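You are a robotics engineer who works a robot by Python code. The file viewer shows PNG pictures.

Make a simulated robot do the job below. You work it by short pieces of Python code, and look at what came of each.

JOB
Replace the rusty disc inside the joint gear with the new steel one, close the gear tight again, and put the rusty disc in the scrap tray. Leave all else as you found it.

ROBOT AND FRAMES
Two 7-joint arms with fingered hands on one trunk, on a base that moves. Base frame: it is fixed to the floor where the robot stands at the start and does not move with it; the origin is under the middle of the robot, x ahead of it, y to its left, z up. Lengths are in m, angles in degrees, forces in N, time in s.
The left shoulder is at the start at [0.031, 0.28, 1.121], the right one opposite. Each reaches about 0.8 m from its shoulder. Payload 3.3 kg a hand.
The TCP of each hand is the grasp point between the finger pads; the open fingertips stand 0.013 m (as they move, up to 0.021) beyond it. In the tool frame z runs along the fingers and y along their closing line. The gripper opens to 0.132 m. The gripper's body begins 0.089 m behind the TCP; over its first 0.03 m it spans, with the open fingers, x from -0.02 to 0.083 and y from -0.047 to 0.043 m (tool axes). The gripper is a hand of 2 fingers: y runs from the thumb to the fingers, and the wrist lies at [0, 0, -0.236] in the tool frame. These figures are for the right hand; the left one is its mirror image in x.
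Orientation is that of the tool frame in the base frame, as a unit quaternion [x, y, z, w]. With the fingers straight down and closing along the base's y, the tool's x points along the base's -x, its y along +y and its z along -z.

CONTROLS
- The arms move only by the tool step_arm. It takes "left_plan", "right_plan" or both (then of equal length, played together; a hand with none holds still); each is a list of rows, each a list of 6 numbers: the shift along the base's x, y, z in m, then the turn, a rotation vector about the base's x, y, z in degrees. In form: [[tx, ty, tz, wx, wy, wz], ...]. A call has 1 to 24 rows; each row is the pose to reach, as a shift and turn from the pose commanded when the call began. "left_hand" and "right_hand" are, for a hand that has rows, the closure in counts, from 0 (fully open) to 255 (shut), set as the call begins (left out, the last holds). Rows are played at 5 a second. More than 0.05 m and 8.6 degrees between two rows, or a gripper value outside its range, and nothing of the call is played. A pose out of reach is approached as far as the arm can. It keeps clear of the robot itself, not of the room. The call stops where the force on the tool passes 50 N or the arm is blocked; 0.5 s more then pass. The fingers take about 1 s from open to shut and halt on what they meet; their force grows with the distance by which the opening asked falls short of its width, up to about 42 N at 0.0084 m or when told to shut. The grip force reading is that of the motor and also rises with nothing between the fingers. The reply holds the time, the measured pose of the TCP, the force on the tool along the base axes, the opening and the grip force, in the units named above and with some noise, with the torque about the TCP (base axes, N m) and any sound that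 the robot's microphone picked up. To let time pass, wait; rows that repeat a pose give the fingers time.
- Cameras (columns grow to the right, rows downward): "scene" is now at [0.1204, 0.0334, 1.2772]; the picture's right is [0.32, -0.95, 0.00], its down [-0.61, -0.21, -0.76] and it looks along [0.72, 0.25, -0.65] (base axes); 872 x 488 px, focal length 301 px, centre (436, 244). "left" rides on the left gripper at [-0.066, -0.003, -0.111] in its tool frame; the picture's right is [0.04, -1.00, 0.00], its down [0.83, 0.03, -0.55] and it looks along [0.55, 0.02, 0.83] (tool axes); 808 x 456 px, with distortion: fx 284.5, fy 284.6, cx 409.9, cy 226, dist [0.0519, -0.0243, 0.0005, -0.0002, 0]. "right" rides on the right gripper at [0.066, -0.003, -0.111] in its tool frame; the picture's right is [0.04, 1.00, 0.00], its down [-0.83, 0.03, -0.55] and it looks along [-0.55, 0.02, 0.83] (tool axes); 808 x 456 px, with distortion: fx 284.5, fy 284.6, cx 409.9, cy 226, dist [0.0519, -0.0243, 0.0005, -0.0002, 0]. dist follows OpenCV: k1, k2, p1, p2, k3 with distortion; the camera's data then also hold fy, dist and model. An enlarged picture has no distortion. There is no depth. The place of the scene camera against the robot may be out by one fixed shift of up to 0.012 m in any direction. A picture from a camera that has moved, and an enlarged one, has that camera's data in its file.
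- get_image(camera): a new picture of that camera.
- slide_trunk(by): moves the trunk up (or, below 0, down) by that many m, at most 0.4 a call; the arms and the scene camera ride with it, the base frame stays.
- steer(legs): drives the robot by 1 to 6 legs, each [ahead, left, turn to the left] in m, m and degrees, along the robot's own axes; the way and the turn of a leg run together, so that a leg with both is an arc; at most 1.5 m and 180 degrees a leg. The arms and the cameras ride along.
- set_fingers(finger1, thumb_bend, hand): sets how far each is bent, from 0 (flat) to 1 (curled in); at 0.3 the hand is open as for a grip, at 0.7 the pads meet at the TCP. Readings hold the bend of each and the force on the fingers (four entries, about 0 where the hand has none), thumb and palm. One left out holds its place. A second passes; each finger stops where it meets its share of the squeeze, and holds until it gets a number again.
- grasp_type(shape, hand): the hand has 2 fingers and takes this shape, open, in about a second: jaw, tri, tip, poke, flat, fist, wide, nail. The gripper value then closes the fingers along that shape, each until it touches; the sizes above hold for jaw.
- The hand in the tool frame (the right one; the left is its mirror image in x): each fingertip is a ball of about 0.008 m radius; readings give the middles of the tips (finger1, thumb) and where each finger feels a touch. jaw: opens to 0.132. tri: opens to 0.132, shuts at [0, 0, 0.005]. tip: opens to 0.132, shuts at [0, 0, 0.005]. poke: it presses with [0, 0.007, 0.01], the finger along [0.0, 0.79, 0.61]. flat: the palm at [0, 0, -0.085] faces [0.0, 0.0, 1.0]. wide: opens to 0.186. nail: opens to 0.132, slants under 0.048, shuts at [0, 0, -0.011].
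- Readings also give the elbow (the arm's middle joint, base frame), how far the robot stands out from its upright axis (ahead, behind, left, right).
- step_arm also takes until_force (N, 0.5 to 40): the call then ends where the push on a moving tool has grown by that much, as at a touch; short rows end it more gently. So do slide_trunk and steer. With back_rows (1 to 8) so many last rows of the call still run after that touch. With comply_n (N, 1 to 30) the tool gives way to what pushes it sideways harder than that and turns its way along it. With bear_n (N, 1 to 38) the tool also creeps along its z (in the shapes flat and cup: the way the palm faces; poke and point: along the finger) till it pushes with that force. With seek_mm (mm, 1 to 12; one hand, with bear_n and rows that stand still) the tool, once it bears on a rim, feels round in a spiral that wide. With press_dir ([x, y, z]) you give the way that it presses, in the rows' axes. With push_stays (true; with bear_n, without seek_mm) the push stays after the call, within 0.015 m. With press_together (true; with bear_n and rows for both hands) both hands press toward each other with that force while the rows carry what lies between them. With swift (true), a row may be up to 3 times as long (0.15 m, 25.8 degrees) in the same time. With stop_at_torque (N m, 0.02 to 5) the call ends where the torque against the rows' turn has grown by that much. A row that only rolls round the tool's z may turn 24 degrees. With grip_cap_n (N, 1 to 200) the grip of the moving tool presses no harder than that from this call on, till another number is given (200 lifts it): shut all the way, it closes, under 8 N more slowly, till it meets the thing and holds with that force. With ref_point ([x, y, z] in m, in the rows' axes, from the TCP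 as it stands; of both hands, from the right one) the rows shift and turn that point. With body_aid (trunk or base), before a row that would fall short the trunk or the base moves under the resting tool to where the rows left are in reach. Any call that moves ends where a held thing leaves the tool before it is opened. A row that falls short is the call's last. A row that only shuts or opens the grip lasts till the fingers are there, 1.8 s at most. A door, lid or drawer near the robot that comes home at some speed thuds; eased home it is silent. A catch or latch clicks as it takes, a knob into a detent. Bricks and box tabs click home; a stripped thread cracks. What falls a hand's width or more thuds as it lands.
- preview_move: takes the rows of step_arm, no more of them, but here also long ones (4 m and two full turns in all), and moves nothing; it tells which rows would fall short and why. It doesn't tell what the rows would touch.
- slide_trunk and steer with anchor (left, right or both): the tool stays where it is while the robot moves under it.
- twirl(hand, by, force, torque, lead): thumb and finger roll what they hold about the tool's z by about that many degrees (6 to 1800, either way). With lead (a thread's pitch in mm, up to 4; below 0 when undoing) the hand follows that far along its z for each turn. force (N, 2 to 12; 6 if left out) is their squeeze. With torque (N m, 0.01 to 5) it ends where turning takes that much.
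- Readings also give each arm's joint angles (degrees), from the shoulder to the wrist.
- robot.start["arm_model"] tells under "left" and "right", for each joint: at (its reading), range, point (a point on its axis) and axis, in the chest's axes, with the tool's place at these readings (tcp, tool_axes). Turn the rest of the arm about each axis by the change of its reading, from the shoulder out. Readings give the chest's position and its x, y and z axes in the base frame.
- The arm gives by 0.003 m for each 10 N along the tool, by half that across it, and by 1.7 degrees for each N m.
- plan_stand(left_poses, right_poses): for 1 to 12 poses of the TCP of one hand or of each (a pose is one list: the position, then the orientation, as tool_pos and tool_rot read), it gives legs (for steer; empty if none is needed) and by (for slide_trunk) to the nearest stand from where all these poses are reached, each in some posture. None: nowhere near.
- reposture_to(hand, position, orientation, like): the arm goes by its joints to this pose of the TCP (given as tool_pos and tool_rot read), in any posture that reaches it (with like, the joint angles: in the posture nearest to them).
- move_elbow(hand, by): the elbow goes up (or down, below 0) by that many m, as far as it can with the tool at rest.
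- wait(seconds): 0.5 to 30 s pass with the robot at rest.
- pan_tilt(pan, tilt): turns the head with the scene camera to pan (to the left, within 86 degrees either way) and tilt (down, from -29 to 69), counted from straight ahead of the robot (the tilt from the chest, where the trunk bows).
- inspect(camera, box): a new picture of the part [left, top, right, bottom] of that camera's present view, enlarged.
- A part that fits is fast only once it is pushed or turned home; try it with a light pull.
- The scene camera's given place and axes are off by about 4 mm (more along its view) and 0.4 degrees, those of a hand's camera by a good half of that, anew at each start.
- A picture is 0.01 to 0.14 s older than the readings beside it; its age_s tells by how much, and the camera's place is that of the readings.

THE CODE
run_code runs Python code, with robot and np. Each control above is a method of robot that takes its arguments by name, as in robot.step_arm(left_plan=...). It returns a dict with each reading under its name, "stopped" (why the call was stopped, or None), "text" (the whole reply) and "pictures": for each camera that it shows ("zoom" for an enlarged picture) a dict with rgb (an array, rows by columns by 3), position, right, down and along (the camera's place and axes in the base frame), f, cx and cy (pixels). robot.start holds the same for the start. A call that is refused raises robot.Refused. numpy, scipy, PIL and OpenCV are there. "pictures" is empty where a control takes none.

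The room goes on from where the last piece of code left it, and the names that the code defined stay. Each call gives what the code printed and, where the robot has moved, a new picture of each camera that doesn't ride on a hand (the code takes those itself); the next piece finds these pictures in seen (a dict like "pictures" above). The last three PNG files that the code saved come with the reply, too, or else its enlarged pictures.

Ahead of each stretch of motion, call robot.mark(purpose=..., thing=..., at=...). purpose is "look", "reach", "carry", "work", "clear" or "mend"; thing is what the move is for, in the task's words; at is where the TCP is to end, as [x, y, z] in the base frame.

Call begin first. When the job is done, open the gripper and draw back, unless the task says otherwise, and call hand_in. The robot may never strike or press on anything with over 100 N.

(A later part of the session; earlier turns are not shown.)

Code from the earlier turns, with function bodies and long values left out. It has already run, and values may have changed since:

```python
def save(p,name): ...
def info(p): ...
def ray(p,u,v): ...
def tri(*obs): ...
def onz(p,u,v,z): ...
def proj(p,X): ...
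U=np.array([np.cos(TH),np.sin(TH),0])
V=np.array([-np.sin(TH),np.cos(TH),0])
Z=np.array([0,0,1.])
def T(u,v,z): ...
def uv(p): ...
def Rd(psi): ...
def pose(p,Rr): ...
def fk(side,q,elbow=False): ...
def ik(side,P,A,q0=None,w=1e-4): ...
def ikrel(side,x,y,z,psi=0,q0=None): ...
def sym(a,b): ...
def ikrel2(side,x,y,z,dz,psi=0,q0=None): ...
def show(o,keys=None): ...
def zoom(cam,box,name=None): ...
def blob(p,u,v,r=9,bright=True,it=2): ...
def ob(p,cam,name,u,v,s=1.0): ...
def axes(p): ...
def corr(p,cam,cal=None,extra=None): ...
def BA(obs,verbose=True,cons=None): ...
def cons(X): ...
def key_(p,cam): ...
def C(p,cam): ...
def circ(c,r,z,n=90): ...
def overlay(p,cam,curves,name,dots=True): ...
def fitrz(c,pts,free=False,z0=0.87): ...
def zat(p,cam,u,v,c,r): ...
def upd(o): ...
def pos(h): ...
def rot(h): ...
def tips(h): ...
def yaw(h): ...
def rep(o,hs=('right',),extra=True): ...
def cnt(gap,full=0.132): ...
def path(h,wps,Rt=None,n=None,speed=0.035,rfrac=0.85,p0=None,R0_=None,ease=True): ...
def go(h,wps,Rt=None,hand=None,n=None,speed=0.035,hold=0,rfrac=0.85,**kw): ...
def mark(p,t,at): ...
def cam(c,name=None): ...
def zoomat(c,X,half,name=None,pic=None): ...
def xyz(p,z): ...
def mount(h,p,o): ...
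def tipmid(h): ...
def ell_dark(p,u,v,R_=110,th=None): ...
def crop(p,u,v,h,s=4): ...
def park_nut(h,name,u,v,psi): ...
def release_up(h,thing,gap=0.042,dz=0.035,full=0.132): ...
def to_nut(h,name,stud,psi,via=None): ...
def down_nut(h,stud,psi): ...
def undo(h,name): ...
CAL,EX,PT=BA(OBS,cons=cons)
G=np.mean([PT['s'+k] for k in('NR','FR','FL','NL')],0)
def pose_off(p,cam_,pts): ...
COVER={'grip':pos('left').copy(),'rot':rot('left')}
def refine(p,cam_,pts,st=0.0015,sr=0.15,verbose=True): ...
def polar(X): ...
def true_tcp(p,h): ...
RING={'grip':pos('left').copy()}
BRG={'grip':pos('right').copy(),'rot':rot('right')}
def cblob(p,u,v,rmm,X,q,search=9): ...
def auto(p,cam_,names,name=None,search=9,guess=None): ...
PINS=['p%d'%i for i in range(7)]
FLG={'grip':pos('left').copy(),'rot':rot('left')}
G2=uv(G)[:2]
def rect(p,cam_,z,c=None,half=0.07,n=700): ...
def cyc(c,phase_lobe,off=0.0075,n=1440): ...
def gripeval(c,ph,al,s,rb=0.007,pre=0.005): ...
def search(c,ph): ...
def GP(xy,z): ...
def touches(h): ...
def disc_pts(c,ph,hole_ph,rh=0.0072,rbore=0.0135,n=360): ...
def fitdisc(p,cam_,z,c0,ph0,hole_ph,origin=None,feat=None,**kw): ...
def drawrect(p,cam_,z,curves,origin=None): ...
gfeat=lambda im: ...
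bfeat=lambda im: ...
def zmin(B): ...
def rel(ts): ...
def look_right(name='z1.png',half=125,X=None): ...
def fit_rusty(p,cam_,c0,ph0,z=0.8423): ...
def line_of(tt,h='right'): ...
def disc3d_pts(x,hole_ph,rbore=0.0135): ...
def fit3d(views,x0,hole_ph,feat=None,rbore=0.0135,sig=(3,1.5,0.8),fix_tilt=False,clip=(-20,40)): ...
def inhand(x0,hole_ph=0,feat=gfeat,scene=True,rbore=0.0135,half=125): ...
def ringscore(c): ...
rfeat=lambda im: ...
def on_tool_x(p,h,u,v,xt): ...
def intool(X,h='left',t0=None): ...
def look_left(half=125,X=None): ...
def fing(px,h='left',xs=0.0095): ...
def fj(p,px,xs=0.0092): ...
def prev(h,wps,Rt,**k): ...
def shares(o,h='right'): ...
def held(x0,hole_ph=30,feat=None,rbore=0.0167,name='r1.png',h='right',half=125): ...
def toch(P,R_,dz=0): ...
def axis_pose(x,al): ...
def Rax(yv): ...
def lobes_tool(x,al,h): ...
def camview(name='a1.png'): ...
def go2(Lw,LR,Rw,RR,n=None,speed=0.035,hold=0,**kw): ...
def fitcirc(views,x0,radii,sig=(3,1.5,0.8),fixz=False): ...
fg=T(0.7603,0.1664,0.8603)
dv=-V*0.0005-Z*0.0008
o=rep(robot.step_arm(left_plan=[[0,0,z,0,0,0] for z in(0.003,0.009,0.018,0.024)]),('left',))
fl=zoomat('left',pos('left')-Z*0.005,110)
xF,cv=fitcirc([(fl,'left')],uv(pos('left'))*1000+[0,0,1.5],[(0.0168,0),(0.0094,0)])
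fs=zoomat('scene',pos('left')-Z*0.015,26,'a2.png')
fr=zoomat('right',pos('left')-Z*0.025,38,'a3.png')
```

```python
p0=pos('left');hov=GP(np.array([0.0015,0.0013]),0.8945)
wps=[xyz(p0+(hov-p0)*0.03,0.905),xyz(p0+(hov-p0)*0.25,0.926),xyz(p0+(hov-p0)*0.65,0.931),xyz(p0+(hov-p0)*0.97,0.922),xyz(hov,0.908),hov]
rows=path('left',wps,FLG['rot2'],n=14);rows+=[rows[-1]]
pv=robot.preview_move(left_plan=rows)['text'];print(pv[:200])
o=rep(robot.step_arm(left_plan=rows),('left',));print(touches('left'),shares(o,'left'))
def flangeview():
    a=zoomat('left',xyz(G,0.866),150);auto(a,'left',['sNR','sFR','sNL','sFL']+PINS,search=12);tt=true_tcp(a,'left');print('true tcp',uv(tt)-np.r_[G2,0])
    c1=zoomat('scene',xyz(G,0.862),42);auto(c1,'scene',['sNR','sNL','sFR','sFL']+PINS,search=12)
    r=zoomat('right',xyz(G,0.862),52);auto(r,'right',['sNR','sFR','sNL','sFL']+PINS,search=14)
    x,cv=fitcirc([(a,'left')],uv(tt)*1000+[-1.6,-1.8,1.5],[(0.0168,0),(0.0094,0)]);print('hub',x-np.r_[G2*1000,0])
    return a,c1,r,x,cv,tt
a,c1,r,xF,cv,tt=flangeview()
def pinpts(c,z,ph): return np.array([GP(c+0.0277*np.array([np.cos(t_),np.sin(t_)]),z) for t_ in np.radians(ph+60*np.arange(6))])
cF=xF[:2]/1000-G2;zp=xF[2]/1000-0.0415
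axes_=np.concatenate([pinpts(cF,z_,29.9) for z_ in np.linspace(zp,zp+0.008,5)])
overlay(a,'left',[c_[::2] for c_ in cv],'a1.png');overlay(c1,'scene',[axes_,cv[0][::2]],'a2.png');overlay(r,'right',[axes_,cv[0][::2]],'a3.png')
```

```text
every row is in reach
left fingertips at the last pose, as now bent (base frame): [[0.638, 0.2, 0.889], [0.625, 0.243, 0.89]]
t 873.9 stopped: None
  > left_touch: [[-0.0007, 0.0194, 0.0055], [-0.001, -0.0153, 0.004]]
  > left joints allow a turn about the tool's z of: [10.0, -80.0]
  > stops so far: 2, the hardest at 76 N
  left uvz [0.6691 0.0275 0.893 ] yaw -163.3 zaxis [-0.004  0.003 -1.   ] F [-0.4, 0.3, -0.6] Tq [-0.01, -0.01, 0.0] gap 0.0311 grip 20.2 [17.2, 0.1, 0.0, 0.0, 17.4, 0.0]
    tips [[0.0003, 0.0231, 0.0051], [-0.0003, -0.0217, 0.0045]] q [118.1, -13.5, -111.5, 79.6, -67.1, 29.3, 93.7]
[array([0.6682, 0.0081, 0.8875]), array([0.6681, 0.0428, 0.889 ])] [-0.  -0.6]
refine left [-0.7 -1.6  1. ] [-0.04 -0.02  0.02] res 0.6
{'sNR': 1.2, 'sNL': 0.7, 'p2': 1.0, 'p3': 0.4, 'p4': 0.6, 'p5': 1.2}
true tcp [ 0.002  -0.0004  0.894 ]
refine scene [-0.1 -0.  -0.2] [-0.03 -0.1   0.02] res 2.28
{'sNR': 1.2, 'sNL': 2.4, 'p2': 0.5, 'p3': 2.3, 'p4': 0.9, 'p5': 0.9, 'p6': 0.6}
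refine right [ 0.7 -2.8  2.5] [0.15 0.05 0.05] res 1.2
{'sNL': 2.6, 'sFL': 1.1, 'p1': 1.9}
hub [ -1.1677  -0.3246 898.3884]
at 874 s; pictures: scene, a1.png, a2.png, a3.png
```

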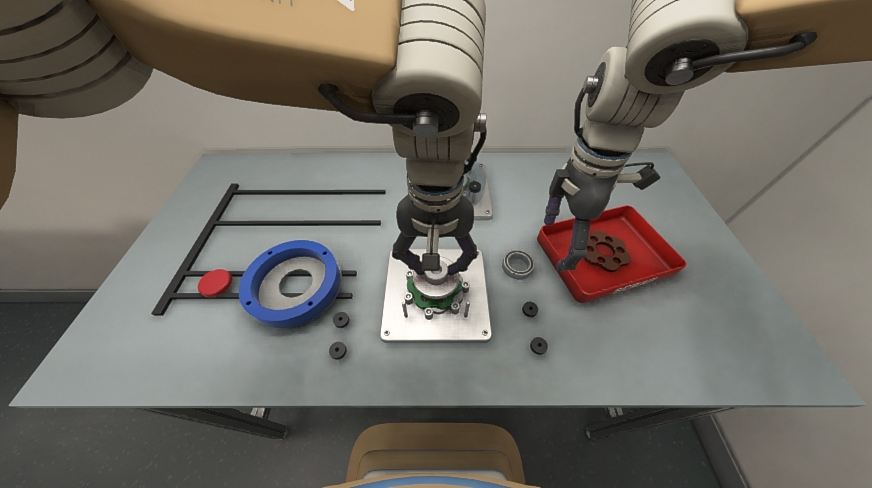

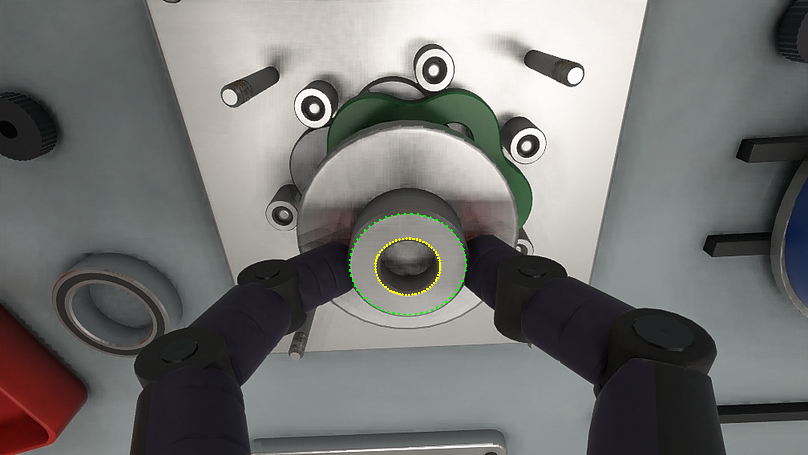

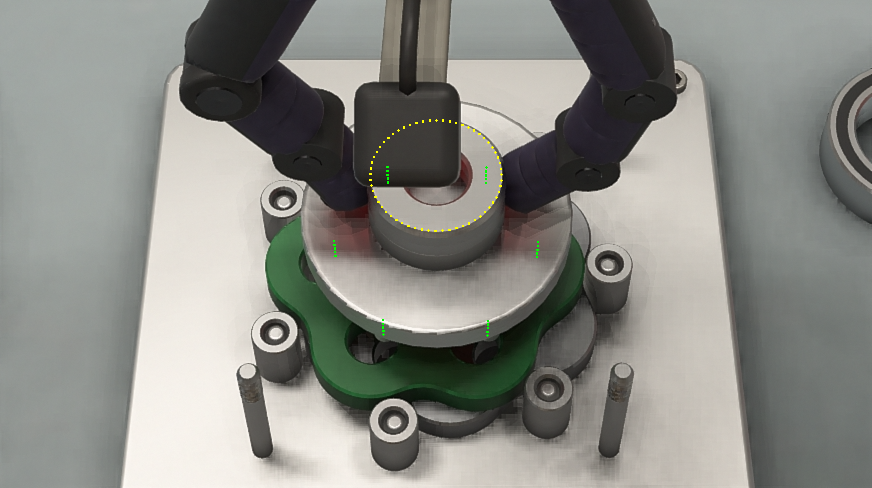

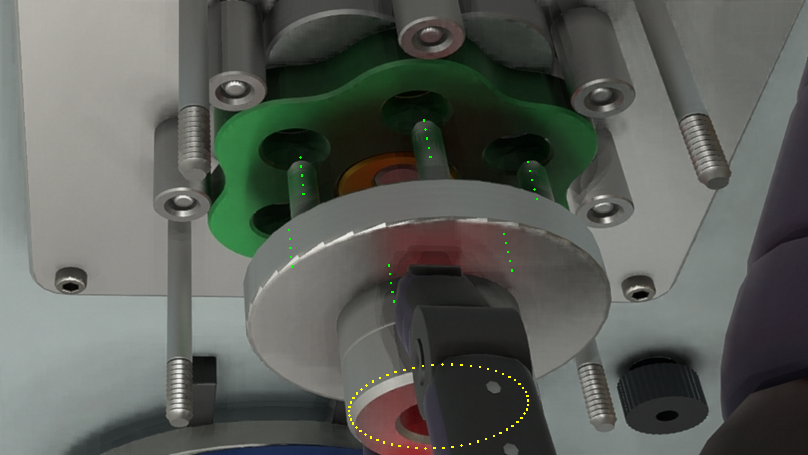

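```python
import inspect as _i
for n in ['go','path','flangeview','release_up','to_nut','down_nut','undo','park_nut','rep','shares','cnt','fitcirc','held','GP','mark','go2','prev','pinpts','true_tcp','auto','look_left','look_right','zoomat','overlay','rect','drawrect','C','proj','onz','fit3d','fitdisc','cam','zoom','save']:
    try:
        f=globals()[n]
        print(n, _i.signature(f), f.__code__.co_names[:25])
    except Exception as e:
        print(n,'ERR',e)
def brief(d,ind=0):
    for k,v in d.items():
        if isinstance(v,dict):
            if 'rgb' in v: print(' '*ind,k,'<pic>')
            else:
                print(' '*ind,k); brief(v,ind+2)
        elif hasattr(v,'as_matrix'):
            m=v.as_matrix(); print(' '*ind,k,'yaw',np.degrees(np.arctan2(m[1,0],m[0,0])).round(1))
        else: print(' '*ind,k,v)
for nm in ['NUT','CAP','COVER','RING','BRG','FLG']:
    print(nm); brief(globals()[nm],1)
res=flangeview()
```

```text
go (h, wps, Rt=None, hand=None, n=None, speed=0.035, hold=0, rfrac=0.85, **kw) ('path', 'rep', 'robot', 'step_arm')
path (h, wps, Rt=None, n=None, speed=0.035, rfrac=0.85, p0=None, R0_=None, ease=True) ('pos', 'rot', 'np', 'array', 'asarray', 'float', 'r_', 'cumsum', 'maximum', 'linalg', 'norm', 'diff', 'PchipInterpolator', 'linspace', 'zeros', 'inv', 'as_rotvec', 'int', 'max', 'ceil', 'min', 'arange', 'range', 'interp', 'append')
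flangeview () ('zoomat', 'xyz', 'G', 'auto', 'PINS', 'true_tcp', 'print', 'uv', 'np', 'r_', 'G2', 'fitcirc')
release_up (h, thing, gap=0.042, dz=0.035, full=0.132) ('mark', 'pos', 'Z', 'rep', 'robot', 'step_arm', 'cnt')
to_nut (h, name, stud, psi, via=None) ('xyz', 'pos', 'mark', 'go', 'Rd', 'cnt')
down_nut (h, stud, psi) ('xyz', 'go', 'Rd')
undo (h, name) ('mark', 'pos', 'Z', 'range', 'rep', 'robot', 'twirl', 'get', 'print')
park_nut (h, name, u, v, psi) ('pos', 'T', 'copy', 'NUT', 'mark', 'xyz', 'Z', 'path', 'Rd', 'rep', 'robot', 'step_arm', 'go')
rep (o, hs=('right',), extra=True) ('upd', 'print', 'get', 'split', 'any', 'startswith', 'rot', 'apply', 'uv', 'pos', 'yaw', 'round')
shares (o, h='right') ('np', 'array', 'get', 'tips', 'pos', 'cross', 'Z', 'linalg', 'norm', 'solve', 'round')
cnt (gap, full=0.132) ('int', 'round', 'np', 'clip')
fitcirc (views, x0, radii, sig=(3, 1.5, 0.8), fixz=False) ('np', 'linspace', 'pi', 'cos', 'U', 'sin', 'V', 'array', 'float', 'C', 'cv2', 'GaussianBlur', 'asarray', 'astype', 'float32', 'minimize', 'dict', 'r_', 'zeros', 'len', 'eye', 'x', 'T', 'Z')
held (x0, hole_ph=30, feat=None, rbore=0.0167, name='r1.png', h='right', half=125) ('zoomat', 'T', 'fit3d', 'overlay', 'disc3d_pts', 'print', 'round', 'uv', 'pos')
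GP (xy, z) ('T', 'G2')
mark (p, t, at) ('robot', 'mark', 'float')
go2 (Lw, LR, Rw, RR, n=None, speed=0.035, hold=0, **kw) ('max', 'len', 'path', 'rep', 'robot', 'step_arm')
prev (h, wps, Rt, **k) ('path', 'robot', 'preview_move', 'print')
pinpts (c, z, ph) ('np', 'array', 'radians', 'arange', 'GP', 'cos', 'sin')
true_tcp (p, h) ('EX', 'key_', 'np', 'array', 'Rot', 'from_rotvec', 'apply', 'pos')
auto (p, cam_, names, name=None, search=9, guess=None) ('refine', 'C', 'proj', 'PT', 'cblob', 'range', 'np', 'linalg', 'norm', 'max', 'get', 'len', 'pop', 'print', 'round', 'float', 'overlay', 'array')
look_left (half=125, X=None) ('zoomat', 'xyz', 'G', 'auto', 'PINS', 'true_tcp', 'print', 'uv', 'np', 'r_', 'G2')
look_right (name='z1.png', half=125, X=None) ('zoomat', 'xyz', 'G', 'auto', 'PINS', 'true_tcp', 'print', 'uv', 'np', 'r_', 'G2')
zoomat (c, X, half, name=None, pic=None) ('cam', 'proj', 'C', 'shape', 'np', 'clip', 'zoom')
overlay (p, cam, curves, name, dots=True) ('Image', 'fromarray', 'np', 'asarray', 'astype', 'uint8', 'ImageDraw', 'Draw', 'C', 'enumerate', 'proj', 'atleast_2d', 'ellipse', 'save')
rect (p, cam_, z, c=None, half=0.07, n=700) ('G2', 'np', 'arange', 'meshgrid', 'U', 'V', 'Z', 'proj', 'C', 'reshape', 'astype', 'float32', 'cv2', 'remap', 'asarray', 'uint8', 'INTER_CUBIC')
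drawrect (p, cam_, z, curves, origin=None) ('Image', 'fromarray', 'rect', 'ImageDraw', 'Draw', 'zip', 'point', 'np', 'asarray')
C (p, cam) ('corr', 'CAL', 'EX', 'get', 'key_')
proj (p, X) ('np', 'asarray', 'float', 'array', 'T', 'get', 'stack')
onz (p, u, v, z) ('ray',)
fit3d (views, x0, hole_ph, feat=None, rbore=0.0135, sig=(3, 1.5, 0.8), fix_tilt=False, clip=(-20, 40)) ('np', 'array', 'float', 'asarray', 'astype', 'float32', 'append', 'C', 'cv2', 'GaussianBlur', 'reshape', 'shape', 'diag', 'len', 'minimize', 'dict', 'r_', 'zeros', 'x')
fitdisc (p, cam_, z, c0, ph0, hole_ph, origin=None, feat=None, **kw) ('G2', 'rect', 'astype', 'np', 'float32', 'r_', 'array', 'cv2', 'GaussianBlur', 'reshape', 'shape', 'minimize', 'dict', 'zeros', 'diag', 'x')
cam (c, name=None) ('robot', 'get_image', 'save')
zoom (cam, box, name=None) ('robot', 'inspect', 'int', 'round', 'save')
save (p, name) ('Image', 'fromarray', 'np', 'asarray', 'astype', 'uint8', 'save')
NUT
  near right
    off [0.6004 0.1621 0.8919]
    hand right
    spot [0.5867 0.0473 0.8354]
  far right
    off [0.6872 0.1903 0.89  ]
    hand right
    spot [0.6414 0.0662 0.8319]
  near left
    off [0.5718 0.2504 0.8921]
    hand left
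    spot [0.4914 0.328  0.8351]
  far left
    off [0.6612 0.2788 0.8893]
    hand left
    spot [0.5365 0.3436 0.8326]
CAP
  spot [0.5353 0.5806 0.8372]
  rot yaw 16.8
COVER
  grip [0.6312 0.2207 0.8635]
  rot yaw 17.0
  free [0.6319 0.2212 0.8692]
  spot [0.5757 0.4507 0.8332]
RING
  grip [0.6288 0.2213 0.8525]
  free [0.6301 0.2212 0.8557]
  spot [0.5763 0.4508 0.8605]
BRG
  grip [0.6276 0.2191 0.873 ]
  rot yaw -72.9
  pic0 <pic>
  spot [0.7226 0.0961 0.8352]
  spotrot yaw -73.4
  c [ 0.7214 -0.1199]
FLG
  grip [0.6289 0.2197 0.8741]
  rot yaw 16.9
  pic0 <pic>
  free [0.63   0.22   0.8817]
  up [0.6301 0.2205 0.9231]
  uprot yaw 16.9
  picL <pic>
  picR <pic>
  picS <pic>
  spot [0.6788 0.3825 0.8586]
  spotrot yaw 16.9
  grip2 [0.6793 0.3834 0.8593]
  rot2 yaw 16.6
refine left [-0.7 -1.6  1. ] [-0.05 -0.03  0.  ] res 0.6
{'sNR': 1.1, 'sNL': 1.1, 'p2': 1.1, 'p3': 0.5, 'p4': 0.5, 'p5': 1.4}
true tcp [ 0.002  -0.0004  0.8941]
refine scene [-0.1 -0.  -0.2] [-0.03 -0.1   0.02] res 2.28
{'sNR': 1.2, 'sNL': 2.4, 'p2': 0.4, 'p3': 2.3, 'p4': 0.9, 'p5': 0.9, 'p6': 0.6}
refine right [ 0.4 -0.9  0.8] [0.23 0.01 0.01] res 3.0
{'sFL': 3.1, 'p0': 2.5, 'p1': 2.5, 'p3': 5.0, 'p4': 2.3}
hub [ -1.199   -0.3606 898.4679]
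at 874 s; pictures: 1020_zoom.png, 1022_zoom.png, 1024_zoom.png
```

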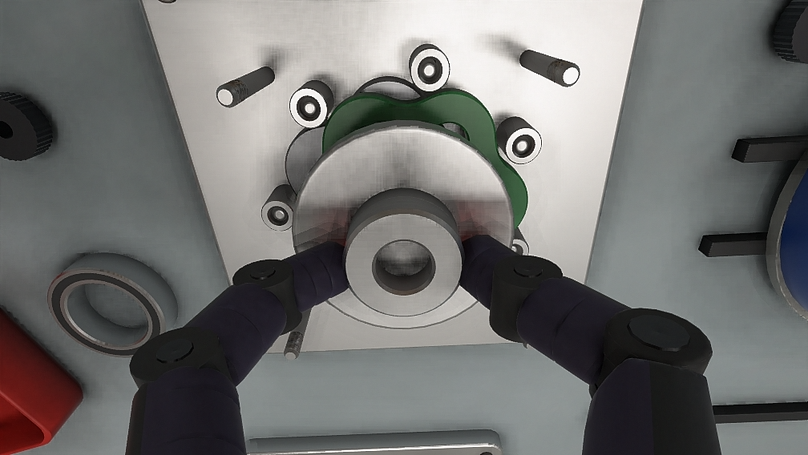

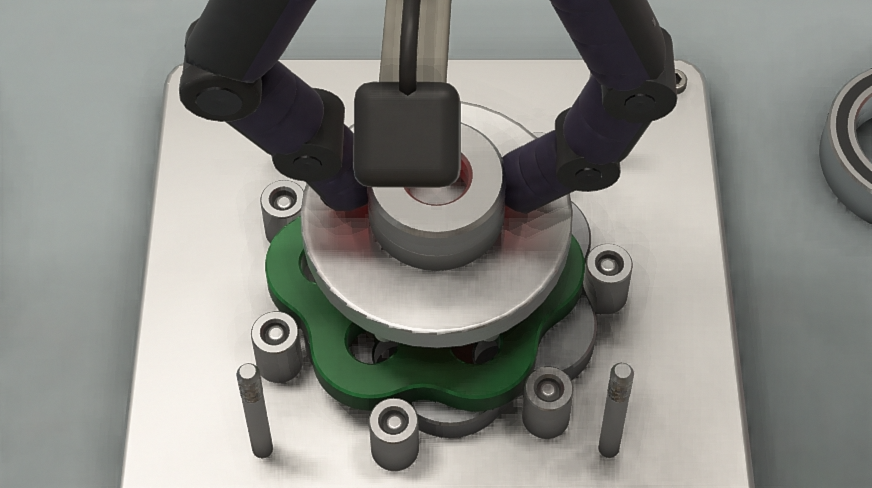

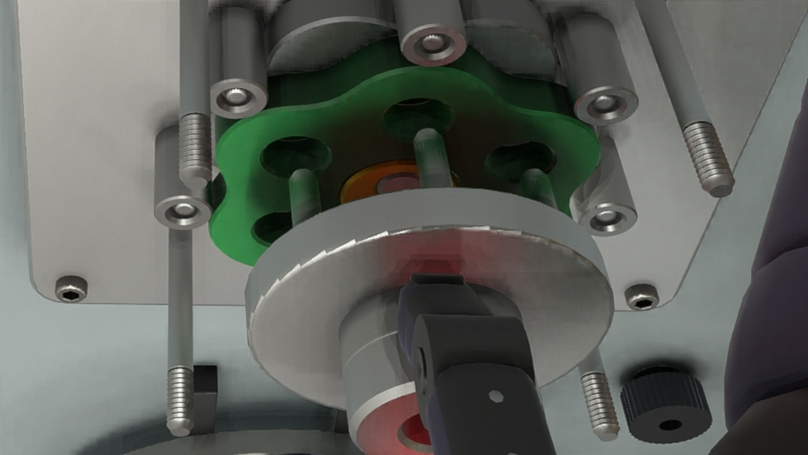

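```python
p0=pos('left').copy()
tgt=p0+0.001*U-0.021*Z
mark('carry','output flange',tgt)
rows=[]
n=14
for i in range(1,n+1):
    d=0.001*U*min(1,i/2)-0.021*Z*i/n
    rows.append([*d,0,0,0])
o=robot.step_arm(left_plan=rows,until_force=5)
rep(o,('left',))
res=flangeview()
```

```text
t 877.0 stopped: None
  > left_touch: [[-0.0002, 0.0187, 0.005], [-0.0006, -0.0162, 0.0036]]
  > left joints allow a turn about the tool's z of: [20.0, -80.0]
  > stops so far: 2, the hardest at 76 N
  left uvz [0.6687 0.0274 0.8737] yaw -163.3 zaxis [-0.004  0.003 -1.   ] F [-0.6, 0.1, -1.2] Tq [0.02, -0.03, -0.02] gap 0.0311 grip 19.8 [17.0, 0.0, 0.0, 0.1, 17.4, 0.0]
    tips [[0.0003, 0.0231, 0.0051], [-0.0003, -0.0217, 0.0045]] q [115.2, -13.9, -112.8, 79.2, -66.0, 26.8, 93.8]
refine left [-0.1 -0.3  0.9] [ 0.   -0.08 -0.  ] res 0.84
{'sNR': 0.4, 'sNL': 0.8, 'p0': 0.6, 'p1': 0.4, 'p2': 0.3, 'p3': 0.3, 'p4': 0.2, 'p5': 0.7}
true tcp [0.0025 0.0008 0.8747]
refine scene [-0.2 -0.1  0.2] [-0.02 -0.07  0.01] res 1.68
{'sNR': 0.5, 'sNL': 2.1, 'p1': 0.1, 'p2': 0.3, 'p3': 0.9, 'p4': 0.8, 'p5': 1.3}
refine right [ 0.5 -0.2  1.1] [ 0.06  0.14 -0.04] res 1.32
{'p1': 1.9, 'p4': 1.3, 'p6': 1.7}
hub [ -0.2284  -0.64   876.9354]
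at 877 s; pictures: scene, 1027_zoom.png, 1029_zoom.png, 1031_zoom.png
```

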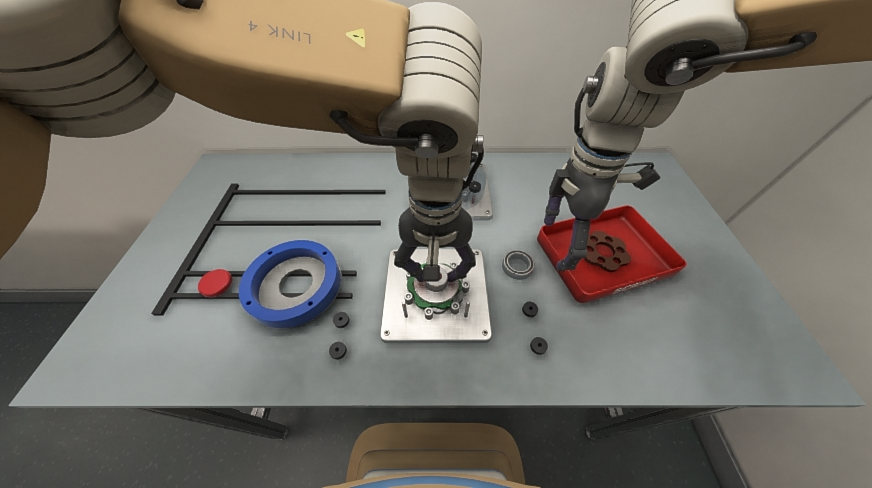

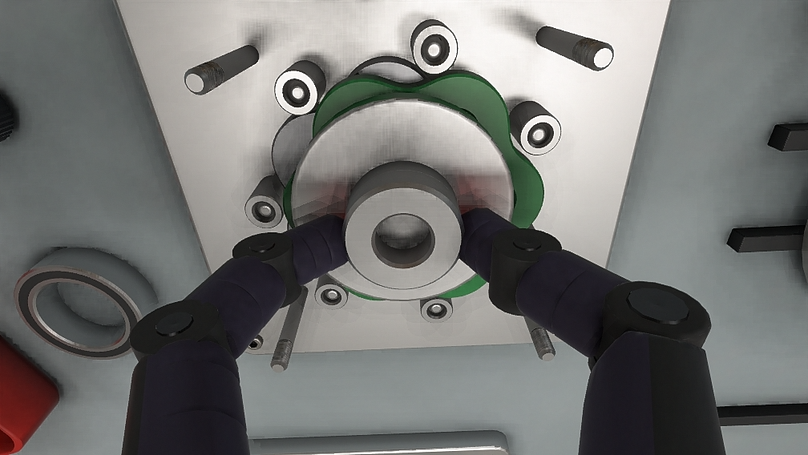

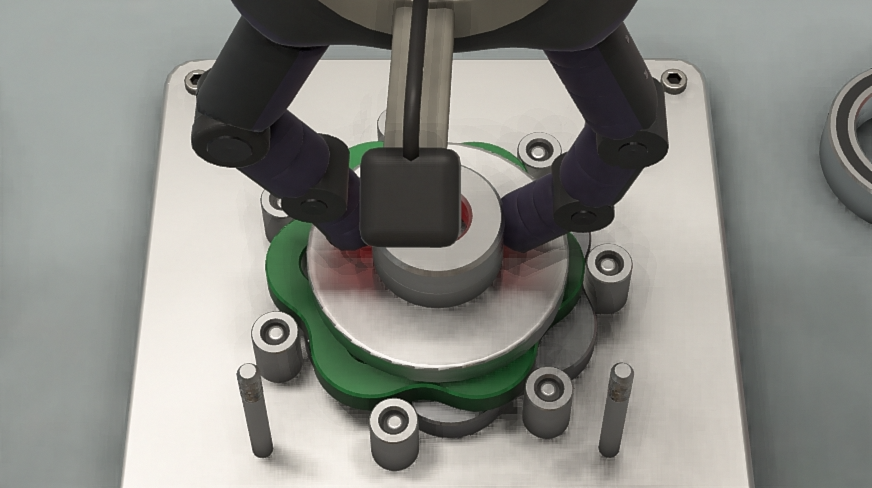

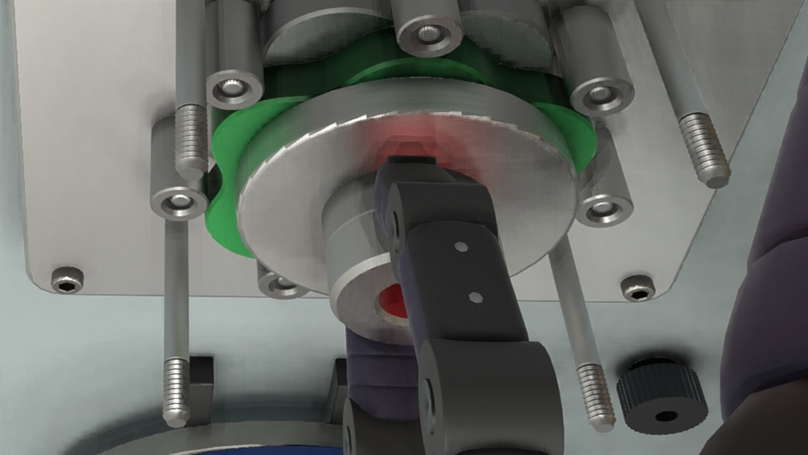

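```python
p0=pos('left').copy()
mark('carry','output flange',p0-0.003*Z)
rows=[[0,0,-0.001*i,0,0,0] for i in range(1,6)]
o=robot.step_arm(left_plan=rows,until_force=4)
rep(o,('left',))
res=flangeview()
```

```text
t 878.2 stopped: stopped in row 3 (left hand): the force on the tool changed by as much as was asked; the commanded pose now lies on the row's line, as far along as the tool got
  > left_touch: [[-0.0018, 0.0186, 0.0049], [0.0002, -0.0162, 0.0044]]
  > left joints allow a turn about the tool's z of: [20.0, -80.0]
  > stops so far: 2, the hardest at 76 N
  > stopped in row 3 (left hand): the force on the tool changed by as much as was asked; the commanded pose now lies on the row's line, as far along as the tool got
  left uvz [0.669  0.0274 0.8738] yaw -163.3 zaxis [-0.004  0.003 -1.   ] F [0.4, 0.3, 0.0] Tq [0.02, 0.0, 0.0] gap 0.0309 grip 20.7 [17.3, 0.0, 0.0, 0.0, 17.4, 0.0]
    tips [[0.0003, 0.0231, 0.0051], [-0.0003, -0.0217, 0.0045]] q [115.2, -13.9, -112.8, 79.2, -66.0, 26.7, 93.7]
refine left [-0.1 -0.3  1. ] [ 0.   -0.07 -0.01] res 0.72
{'sNR': 0.4, 'sNL': 0.8, 'p0': 0.5, 'p1': 0.5, 'p2': 0.4, 'p3': 0.3, 'p4': 0.2, 'p5': 0.6}
true tcp [0.0028 0.0009 0.8748]
refine scene [-0.2 -0.1  0.3] [-0.02 -0.07  0.02] res 1.68
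{'sNR': 0.5, 'sNL': 2.2, 'p1': 0.2, 'p2': 0.3, 'p3': 0.9, 'p4': 0.8, 'p5': 1.3}
refine right [ 0.3 -0.4  1.5] [-0.01  0.15 -0.14] res 1.44
{'p1': 0.6, 'p4': 1.7, 'p6': 1.7}
hub [  0.1343  -0.6798 876.8437]
at 878 s; pictures: scene, 1035_zoom.png, 1037_zoom.png, 1039_zoom.png
```

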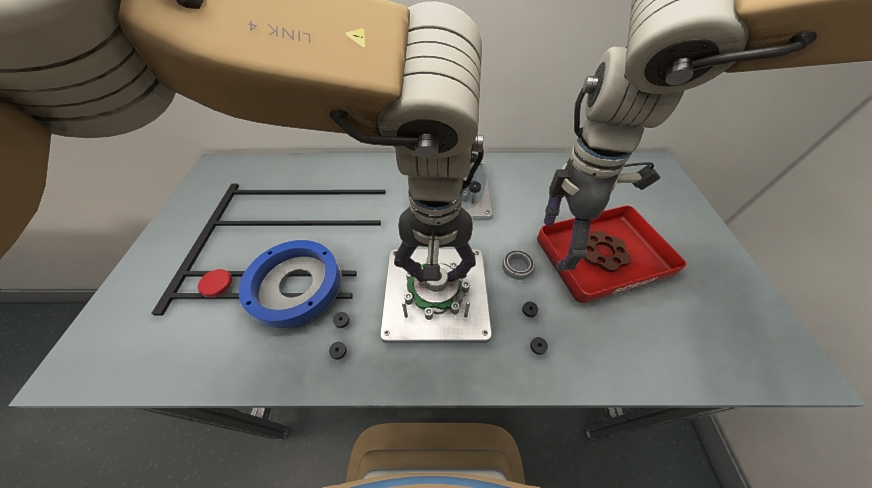

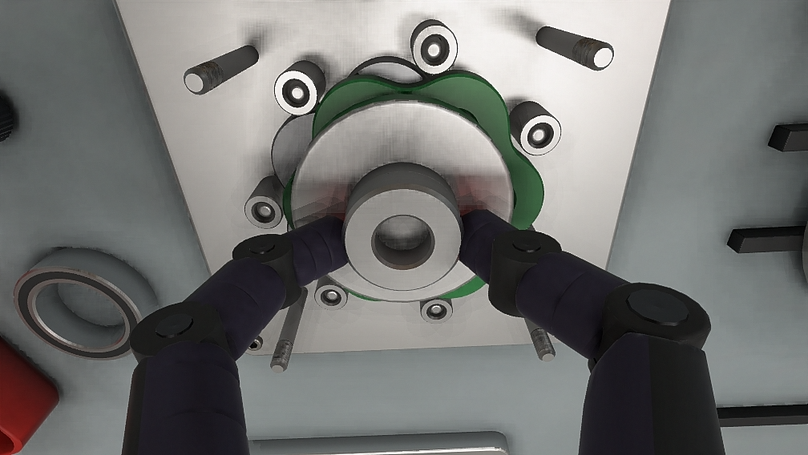

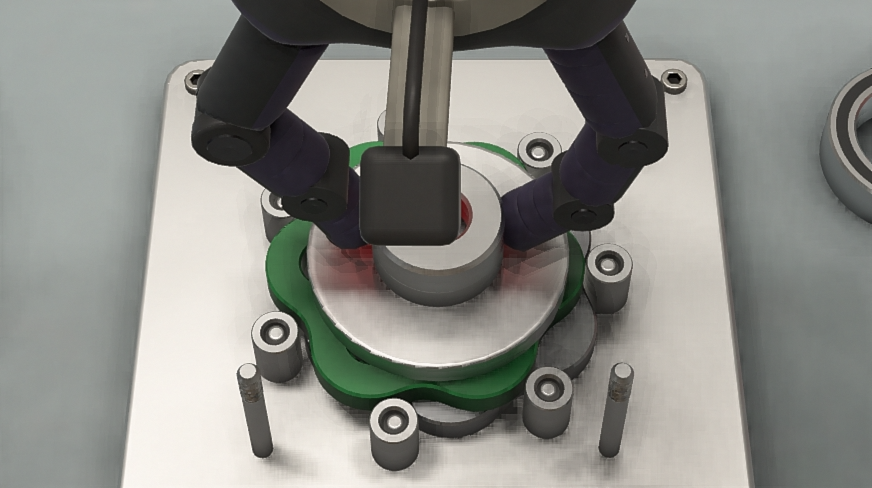

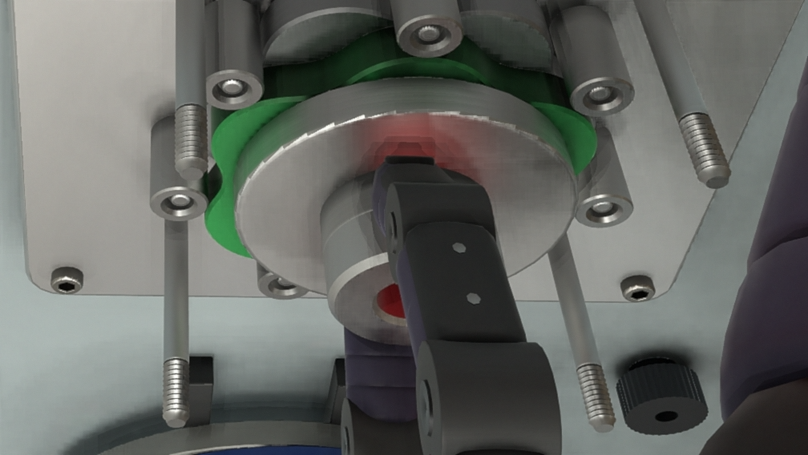

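```python
release_up('left','output flange',gap=0.054,dz=0.035)
res=flangeview()
```

```text
t 880.5 stopped: None
  > left joints allow a turn about the tool's z of: [20.0, -80.0]
  > stops so far: 2, the hardest at 76 N
  left uvz [0.669  0.028  0.9088] yaw -163.3 zaxis [-0.004  0.001 -1.   ] F [0.0, -0.3, 0.2] Tq [-0.01, 0.0, 0.0] gap 0.0546 grip 0.0 [0.0, 0.0, 0.0, 0.0, 0.0, 0.0]
refine left [-0.2 -0.8  1.7] [-0.   -0.03 -0.04] res 1.2
{'sNR': 0.4, 'sFR': 1.2, 'sNL': 1.1, 'sFL': 1.3, 'p0': 0.9, 'p1': 0.7, 'p2': 0.5, 'p3': 0.1, 'p4': 0.1, 'p5': 0.5, 'p6': 0.3}
true tcp [0.0026 0.001  0.9105]
refine scene [-0.5  0.1  0.2] [-0.01 -0.1  -0.04] res 1.7999999999999998
{'sNR': 1.2, 'sNL': 2.2, 'p1': 0.9, 'p2': 0.6, 'p3': 1.2, 'p4': 0.7, 'p5': 1.0, 'p6': 0.4}
refine right [ 0.5 -0.6  0.9] [ 0.11  0.11 -0.03] res 1.56
{'p0': 1.7, 'p1': 1.0, 'p2': 1.0, 'p3': 0.8, 'p4': 1.4, 'p6': 1.1}
hub [ -5.952    5.2021 909.7898]
at 880 s; pictures: scene, 1043_zoom.png, 1045_zoom.png, 1047_zoom.png
```

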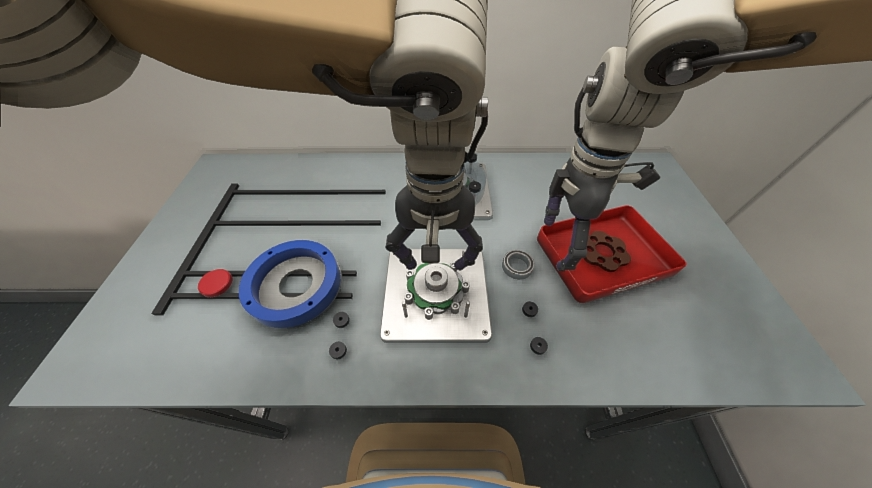

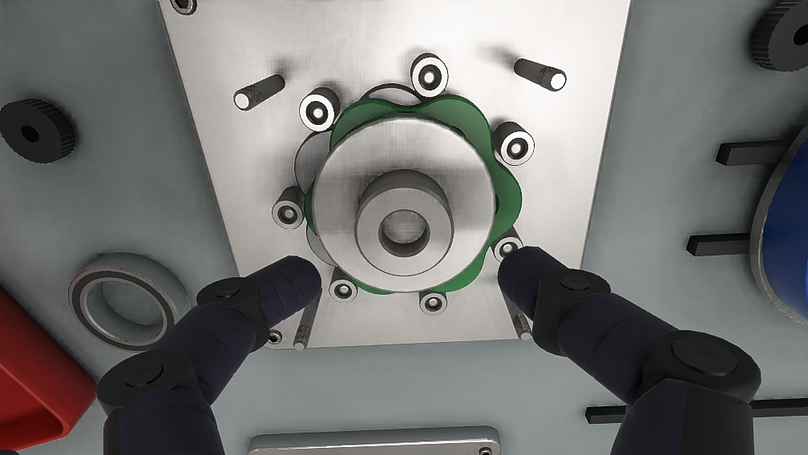

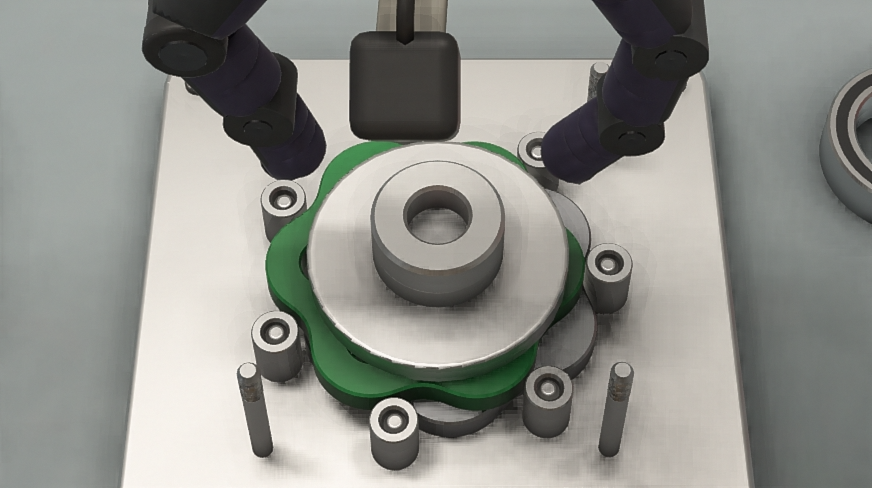

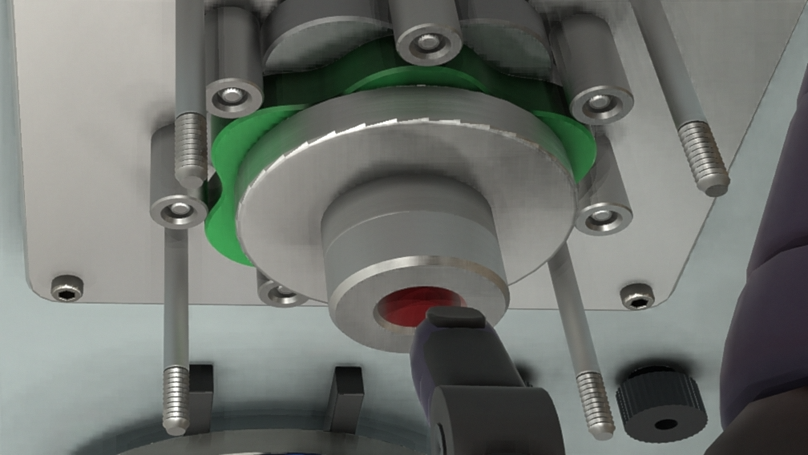

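```python
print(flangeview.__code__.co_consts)
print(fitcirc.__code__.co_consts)
import dis
a,c1,r,xF,cv,tt=res
import io,contextlib
s=io.StringIO()
with contextlib.redirect_stdout(s): dis.dis(flangeview)
print(s.getvalue()[-3500:])
```

```text
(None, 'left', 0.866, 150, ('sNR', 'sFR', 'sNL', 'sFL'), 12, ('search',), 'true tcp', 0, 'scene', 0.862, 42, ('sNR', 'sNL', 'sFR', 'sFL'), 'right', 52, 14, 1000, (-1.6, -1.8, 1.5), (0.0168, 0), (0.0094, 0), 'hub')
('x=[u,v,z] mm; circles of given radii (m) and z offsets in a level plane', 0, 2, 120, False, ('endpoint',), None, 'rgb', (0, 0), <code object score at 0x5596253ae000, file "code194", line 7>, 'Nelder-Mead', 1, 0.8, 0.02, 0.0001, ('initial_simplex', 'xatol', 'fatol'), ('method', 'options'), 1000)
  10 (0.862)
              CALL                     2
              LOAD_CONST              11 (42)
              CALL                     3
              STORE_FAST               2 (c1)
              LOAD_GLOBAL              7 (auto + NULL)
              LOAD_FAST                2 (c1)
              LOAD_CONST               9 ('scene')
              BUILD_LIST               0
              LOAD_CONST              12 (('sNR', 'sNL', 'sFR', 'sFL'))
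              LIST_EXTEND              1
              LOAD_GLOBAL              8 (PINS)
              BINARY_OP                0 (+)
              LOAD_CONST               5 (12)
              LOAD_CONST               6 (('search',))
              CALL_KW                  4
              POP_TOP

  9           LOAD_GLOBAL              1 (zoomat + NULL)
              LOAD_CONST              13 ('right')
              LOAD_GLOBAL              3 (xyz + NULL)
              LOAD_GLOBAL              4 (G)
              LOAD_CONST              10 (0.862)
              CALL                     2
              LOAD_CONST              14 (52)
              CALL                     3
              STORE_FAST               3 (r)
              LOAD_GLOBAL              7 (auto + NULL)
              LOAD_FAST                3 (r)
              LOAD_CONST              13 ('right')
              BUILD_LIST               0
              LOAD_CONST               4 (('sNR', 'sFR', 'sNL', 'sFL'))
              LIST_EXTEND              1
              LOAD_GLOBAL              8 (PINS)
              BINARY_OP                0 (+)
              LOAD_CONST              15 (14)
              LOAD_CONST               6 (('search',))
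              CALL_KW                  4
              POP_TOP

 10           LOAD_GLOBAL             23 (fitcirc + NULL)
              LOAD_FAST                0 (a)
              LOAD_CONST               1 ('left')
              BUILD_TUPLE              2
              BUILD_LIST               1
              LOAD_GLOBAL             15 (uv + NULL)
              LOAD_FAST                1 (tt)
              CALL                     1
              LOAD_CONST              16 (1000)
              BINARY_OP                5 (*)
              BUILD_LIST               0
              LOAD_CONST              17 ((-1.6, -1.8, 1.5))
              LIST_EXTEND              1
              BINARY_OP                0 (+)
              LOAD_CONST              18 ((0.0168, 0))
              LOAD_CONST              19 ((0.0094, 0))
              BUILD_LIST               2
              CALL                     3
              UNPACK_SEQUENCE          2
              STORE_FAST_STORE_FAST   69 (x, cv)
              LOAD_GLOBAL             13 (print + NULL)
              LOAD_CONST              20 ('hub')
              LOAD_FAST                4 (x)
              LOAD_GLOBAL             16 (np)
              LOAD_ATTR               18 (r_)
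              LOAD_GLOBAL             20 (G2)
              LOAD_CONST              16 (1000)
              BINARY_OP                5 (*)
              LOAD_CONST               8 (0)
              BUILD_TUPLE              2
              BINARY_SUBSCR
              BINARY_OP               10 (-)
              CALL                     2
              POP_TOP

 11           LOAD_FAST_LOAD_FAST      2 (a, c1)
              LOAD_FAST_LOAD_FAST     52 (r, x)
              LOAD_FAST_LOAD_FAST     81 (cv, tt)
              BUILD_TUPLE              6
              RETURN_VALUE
at 880 s; pictures: none, as the robot has not moved
```

```python
g0=np.r_[G2*1000,0]
for views in ([(a,'left')],[(c1,'scene')],[(a,'left'),(c1,'scene'),(r,'right')]):
    x,cv=fitcirc(views,g0+[0,-0.5,876],[(0.0168,0),(0.0094,0)])
    print(len(views),x-g0)
HUB=x.copy()
overlay(r,'right',cv,'o1.png'); overlay(c1,'scene',cv,'o2.png')
# bearing
b=zoomat('scene',T(0.7214,-0.1199,0.835),30)
rb=zoomat('right',T(0.7214,-0.1199,0.835),110)
save(rb,'o3.png')
```

```text
1 [  0.0851  -0.6997 876.002 ]
1 [  0.1846  -0.6462 876.3118]
3 [ -0.1298  -0.67   876.6904]
at 880 s; pictures: o1.png, o2.png, o3.png
```

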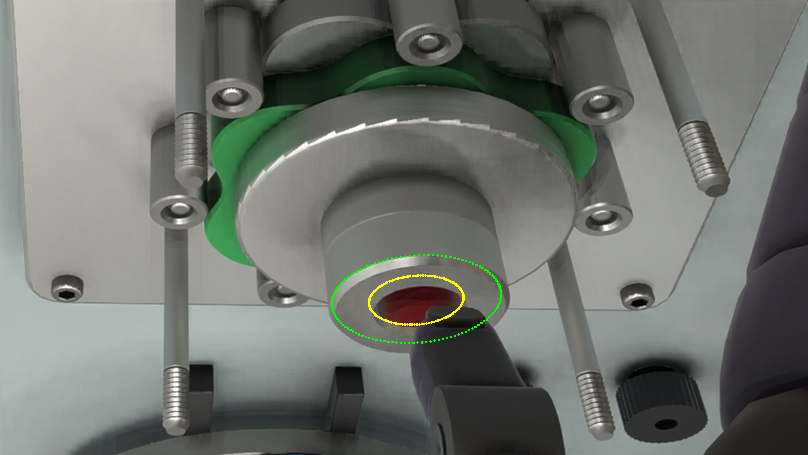

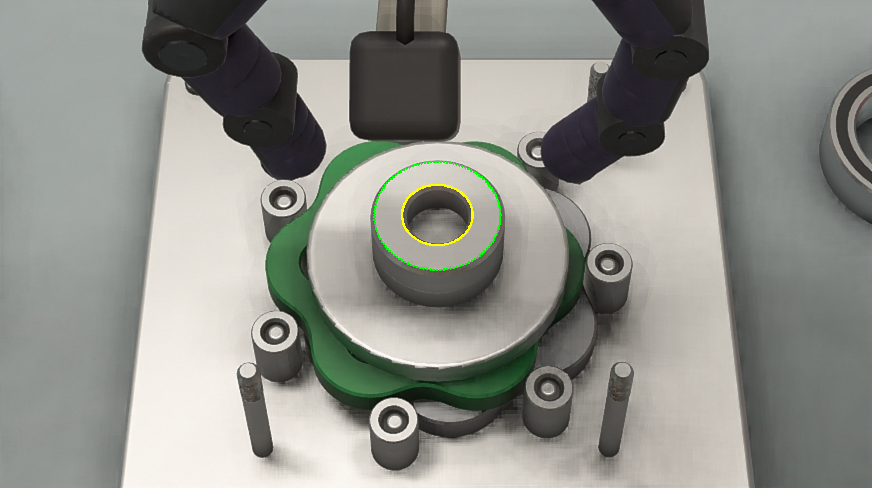

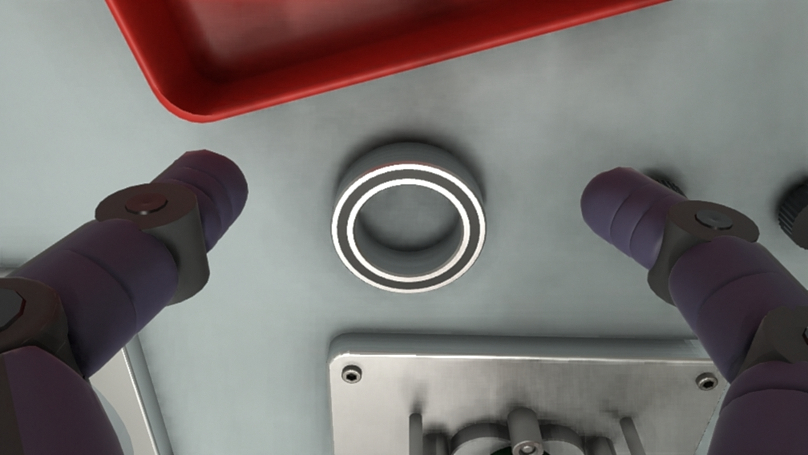

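```python
p0_=FLG['pic0']
print(p0_['position'],a['position'])
try:
    auto(p0_,'left',['sNR','sFR','sNL','sFL']+PINS,search=12)
except Exception as e: print('ERR',e)
for nm,pp in (('orig',p0_),('now',a)):
    x,cv=fitcirc([(pp,'left')],g0+[0,-0.5,876],[(0.0168,0),(0.0094,0)])
    print(nm,x-g0)
    for R_ in (0.035,0.0355,0.036):
        x2,cv2_=fitcirc([(pp,'left')],g0+[0,-0.5,858.5],[(R_,0)])
        print('   plate',R_,x2-g0)
    overlay(pp,'left',list(cv)+list(cv2_),'o_%s.png'%nm)
def circ(cxy,z,r,n=120):
    t=np.linspace(0,2*np.pi,n,endpoint=False)
    return np.array([GP(np.array(cxy)+r*np.array([np.cos(k),np.sin(k)]),z) for k in t])
overlay(r,'right',[circ((0,-0.0006),0.8518,0.036),circ((0,-0.0006),0.8585,0.0355),circ((0,-0.0006),0.8785,0.0168)],'o3.png')
```

```text
[0.5654 0.2039 0.9864] [0.5679 0.2054 1.0195]
refine left [-0.3 -0.7  0.7] [-0.01 -0.09  0.01] res 0.84
{'sNR': 0.5, 'sNL': 0.8, 'p0': 0.7, 'p1': 0.4, 'p2': 0.3, 'p3': 0.1, 'p4': 0.2, 'p5': 0.4}
orig [ -1.4805  -0.0843 877.0935]
   plate 0.035 [ -2.8622  -0.3194 861.0298]
   plate 0.0355 [ -1.945   -0.3322 859.2128]
   plate 0.036 [ -1.0163  -0.3499 857.375 ]
now [  0.0851  -0.6997 876.002 ]
   plate 0.035 [ -0.4926  -0.5188 859.0484]
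   plate 0.0355 [  0.425   -0.5451 856.7089]
   plate 0.036 [  1.3435  -0.5723 854.3673]
at 880 s; pictures: o_orig.png, o_now.png, o3.png
```

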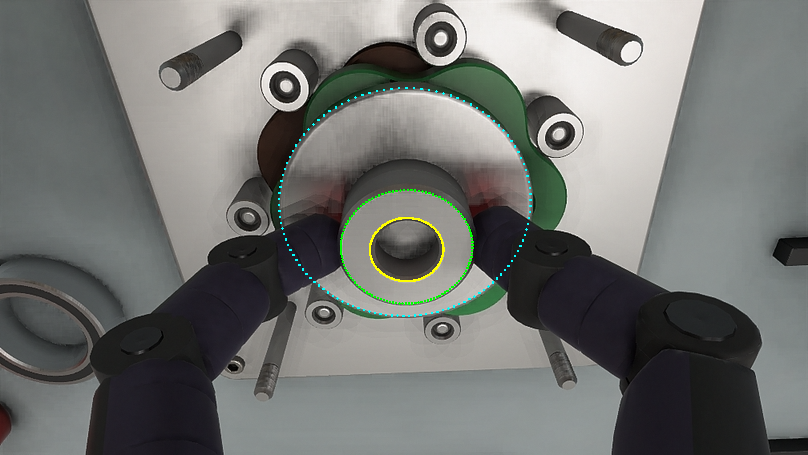

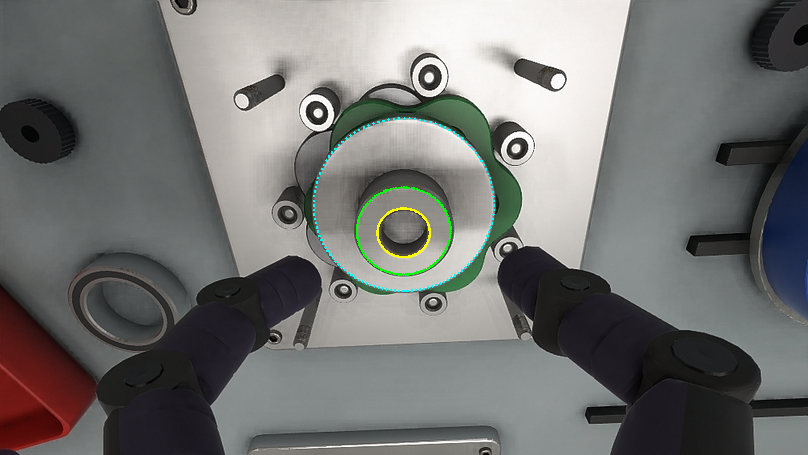

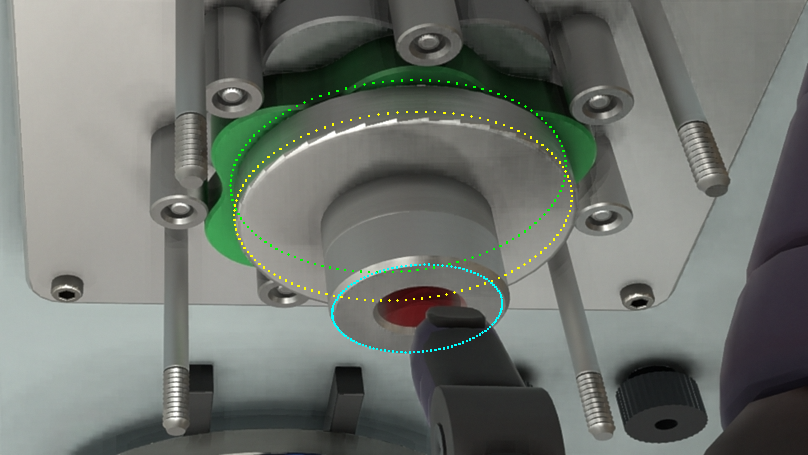

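```python
HUBXY=np.array([-0.0010,-0.0007])
print(np.array(EX.get(key_(rb,'right'),None)) if True else None)
for R1,R2 in ((0.0255,0.018),(0.026,0.0183),(0.025,0.0177)):
    x,cv=fitcirc([(rb,'right')],[721.4,-119.9,836],[(R1,0),(R2,0)])
    x2,cv2_=fitcirc([(b,'scene')],[721.4,-119.9,836],[(R1,0),(R2,0)])
    print(R1,x,x2)
x,cv=fitcirc([(rb,'right'),(b,'scene')],[721.4,-119.9,836],[(0.0255,0),(0.018,0)]);print(x)
overlay(rb,'right',cv,'o1.png');overlay(b,'scene',cv,'o2.png')
rg=zoomat('scene',T(0.681,0.263,0.85),70,'o3.png')
print(uv(BRG['spot']),uv(BRG['grip']),uv(RING['spot']),uv(RING['grip']),uv(RING['free']),uv(COVER['spot']),uv(COVER['grip']))
```

```text
[ 0.0006 -0.0004  0.0009  0.0018  0.0019 -0.0005]
0.0255 [ 719.6522 -123.5089  843.9954] [ 719.6134 -118.459   837.8628]
0.026 [ 719.6064 -121.4618  840.8451] [ 721.7303 -120.7341  833.3717]
0.025 [ 719.3637 -117.3637  834.8912] [ 724.1445 -121.6887  831.4502]
[ 720.5508 -118.8123  836.8335]
[ 0.7191 -0.1194  0.8352] [0.6642 0.026  0.873 ] [0.6829 0.2626 0.8605] [0.666  0.0278 0.8525] [0.6672 0.0273 0.8557] [0.6823 0.2627 0.8332] [0.6681 0.0265 0.8635]
at 880 s; pictures: o1.png, o2.png, o3.png
```

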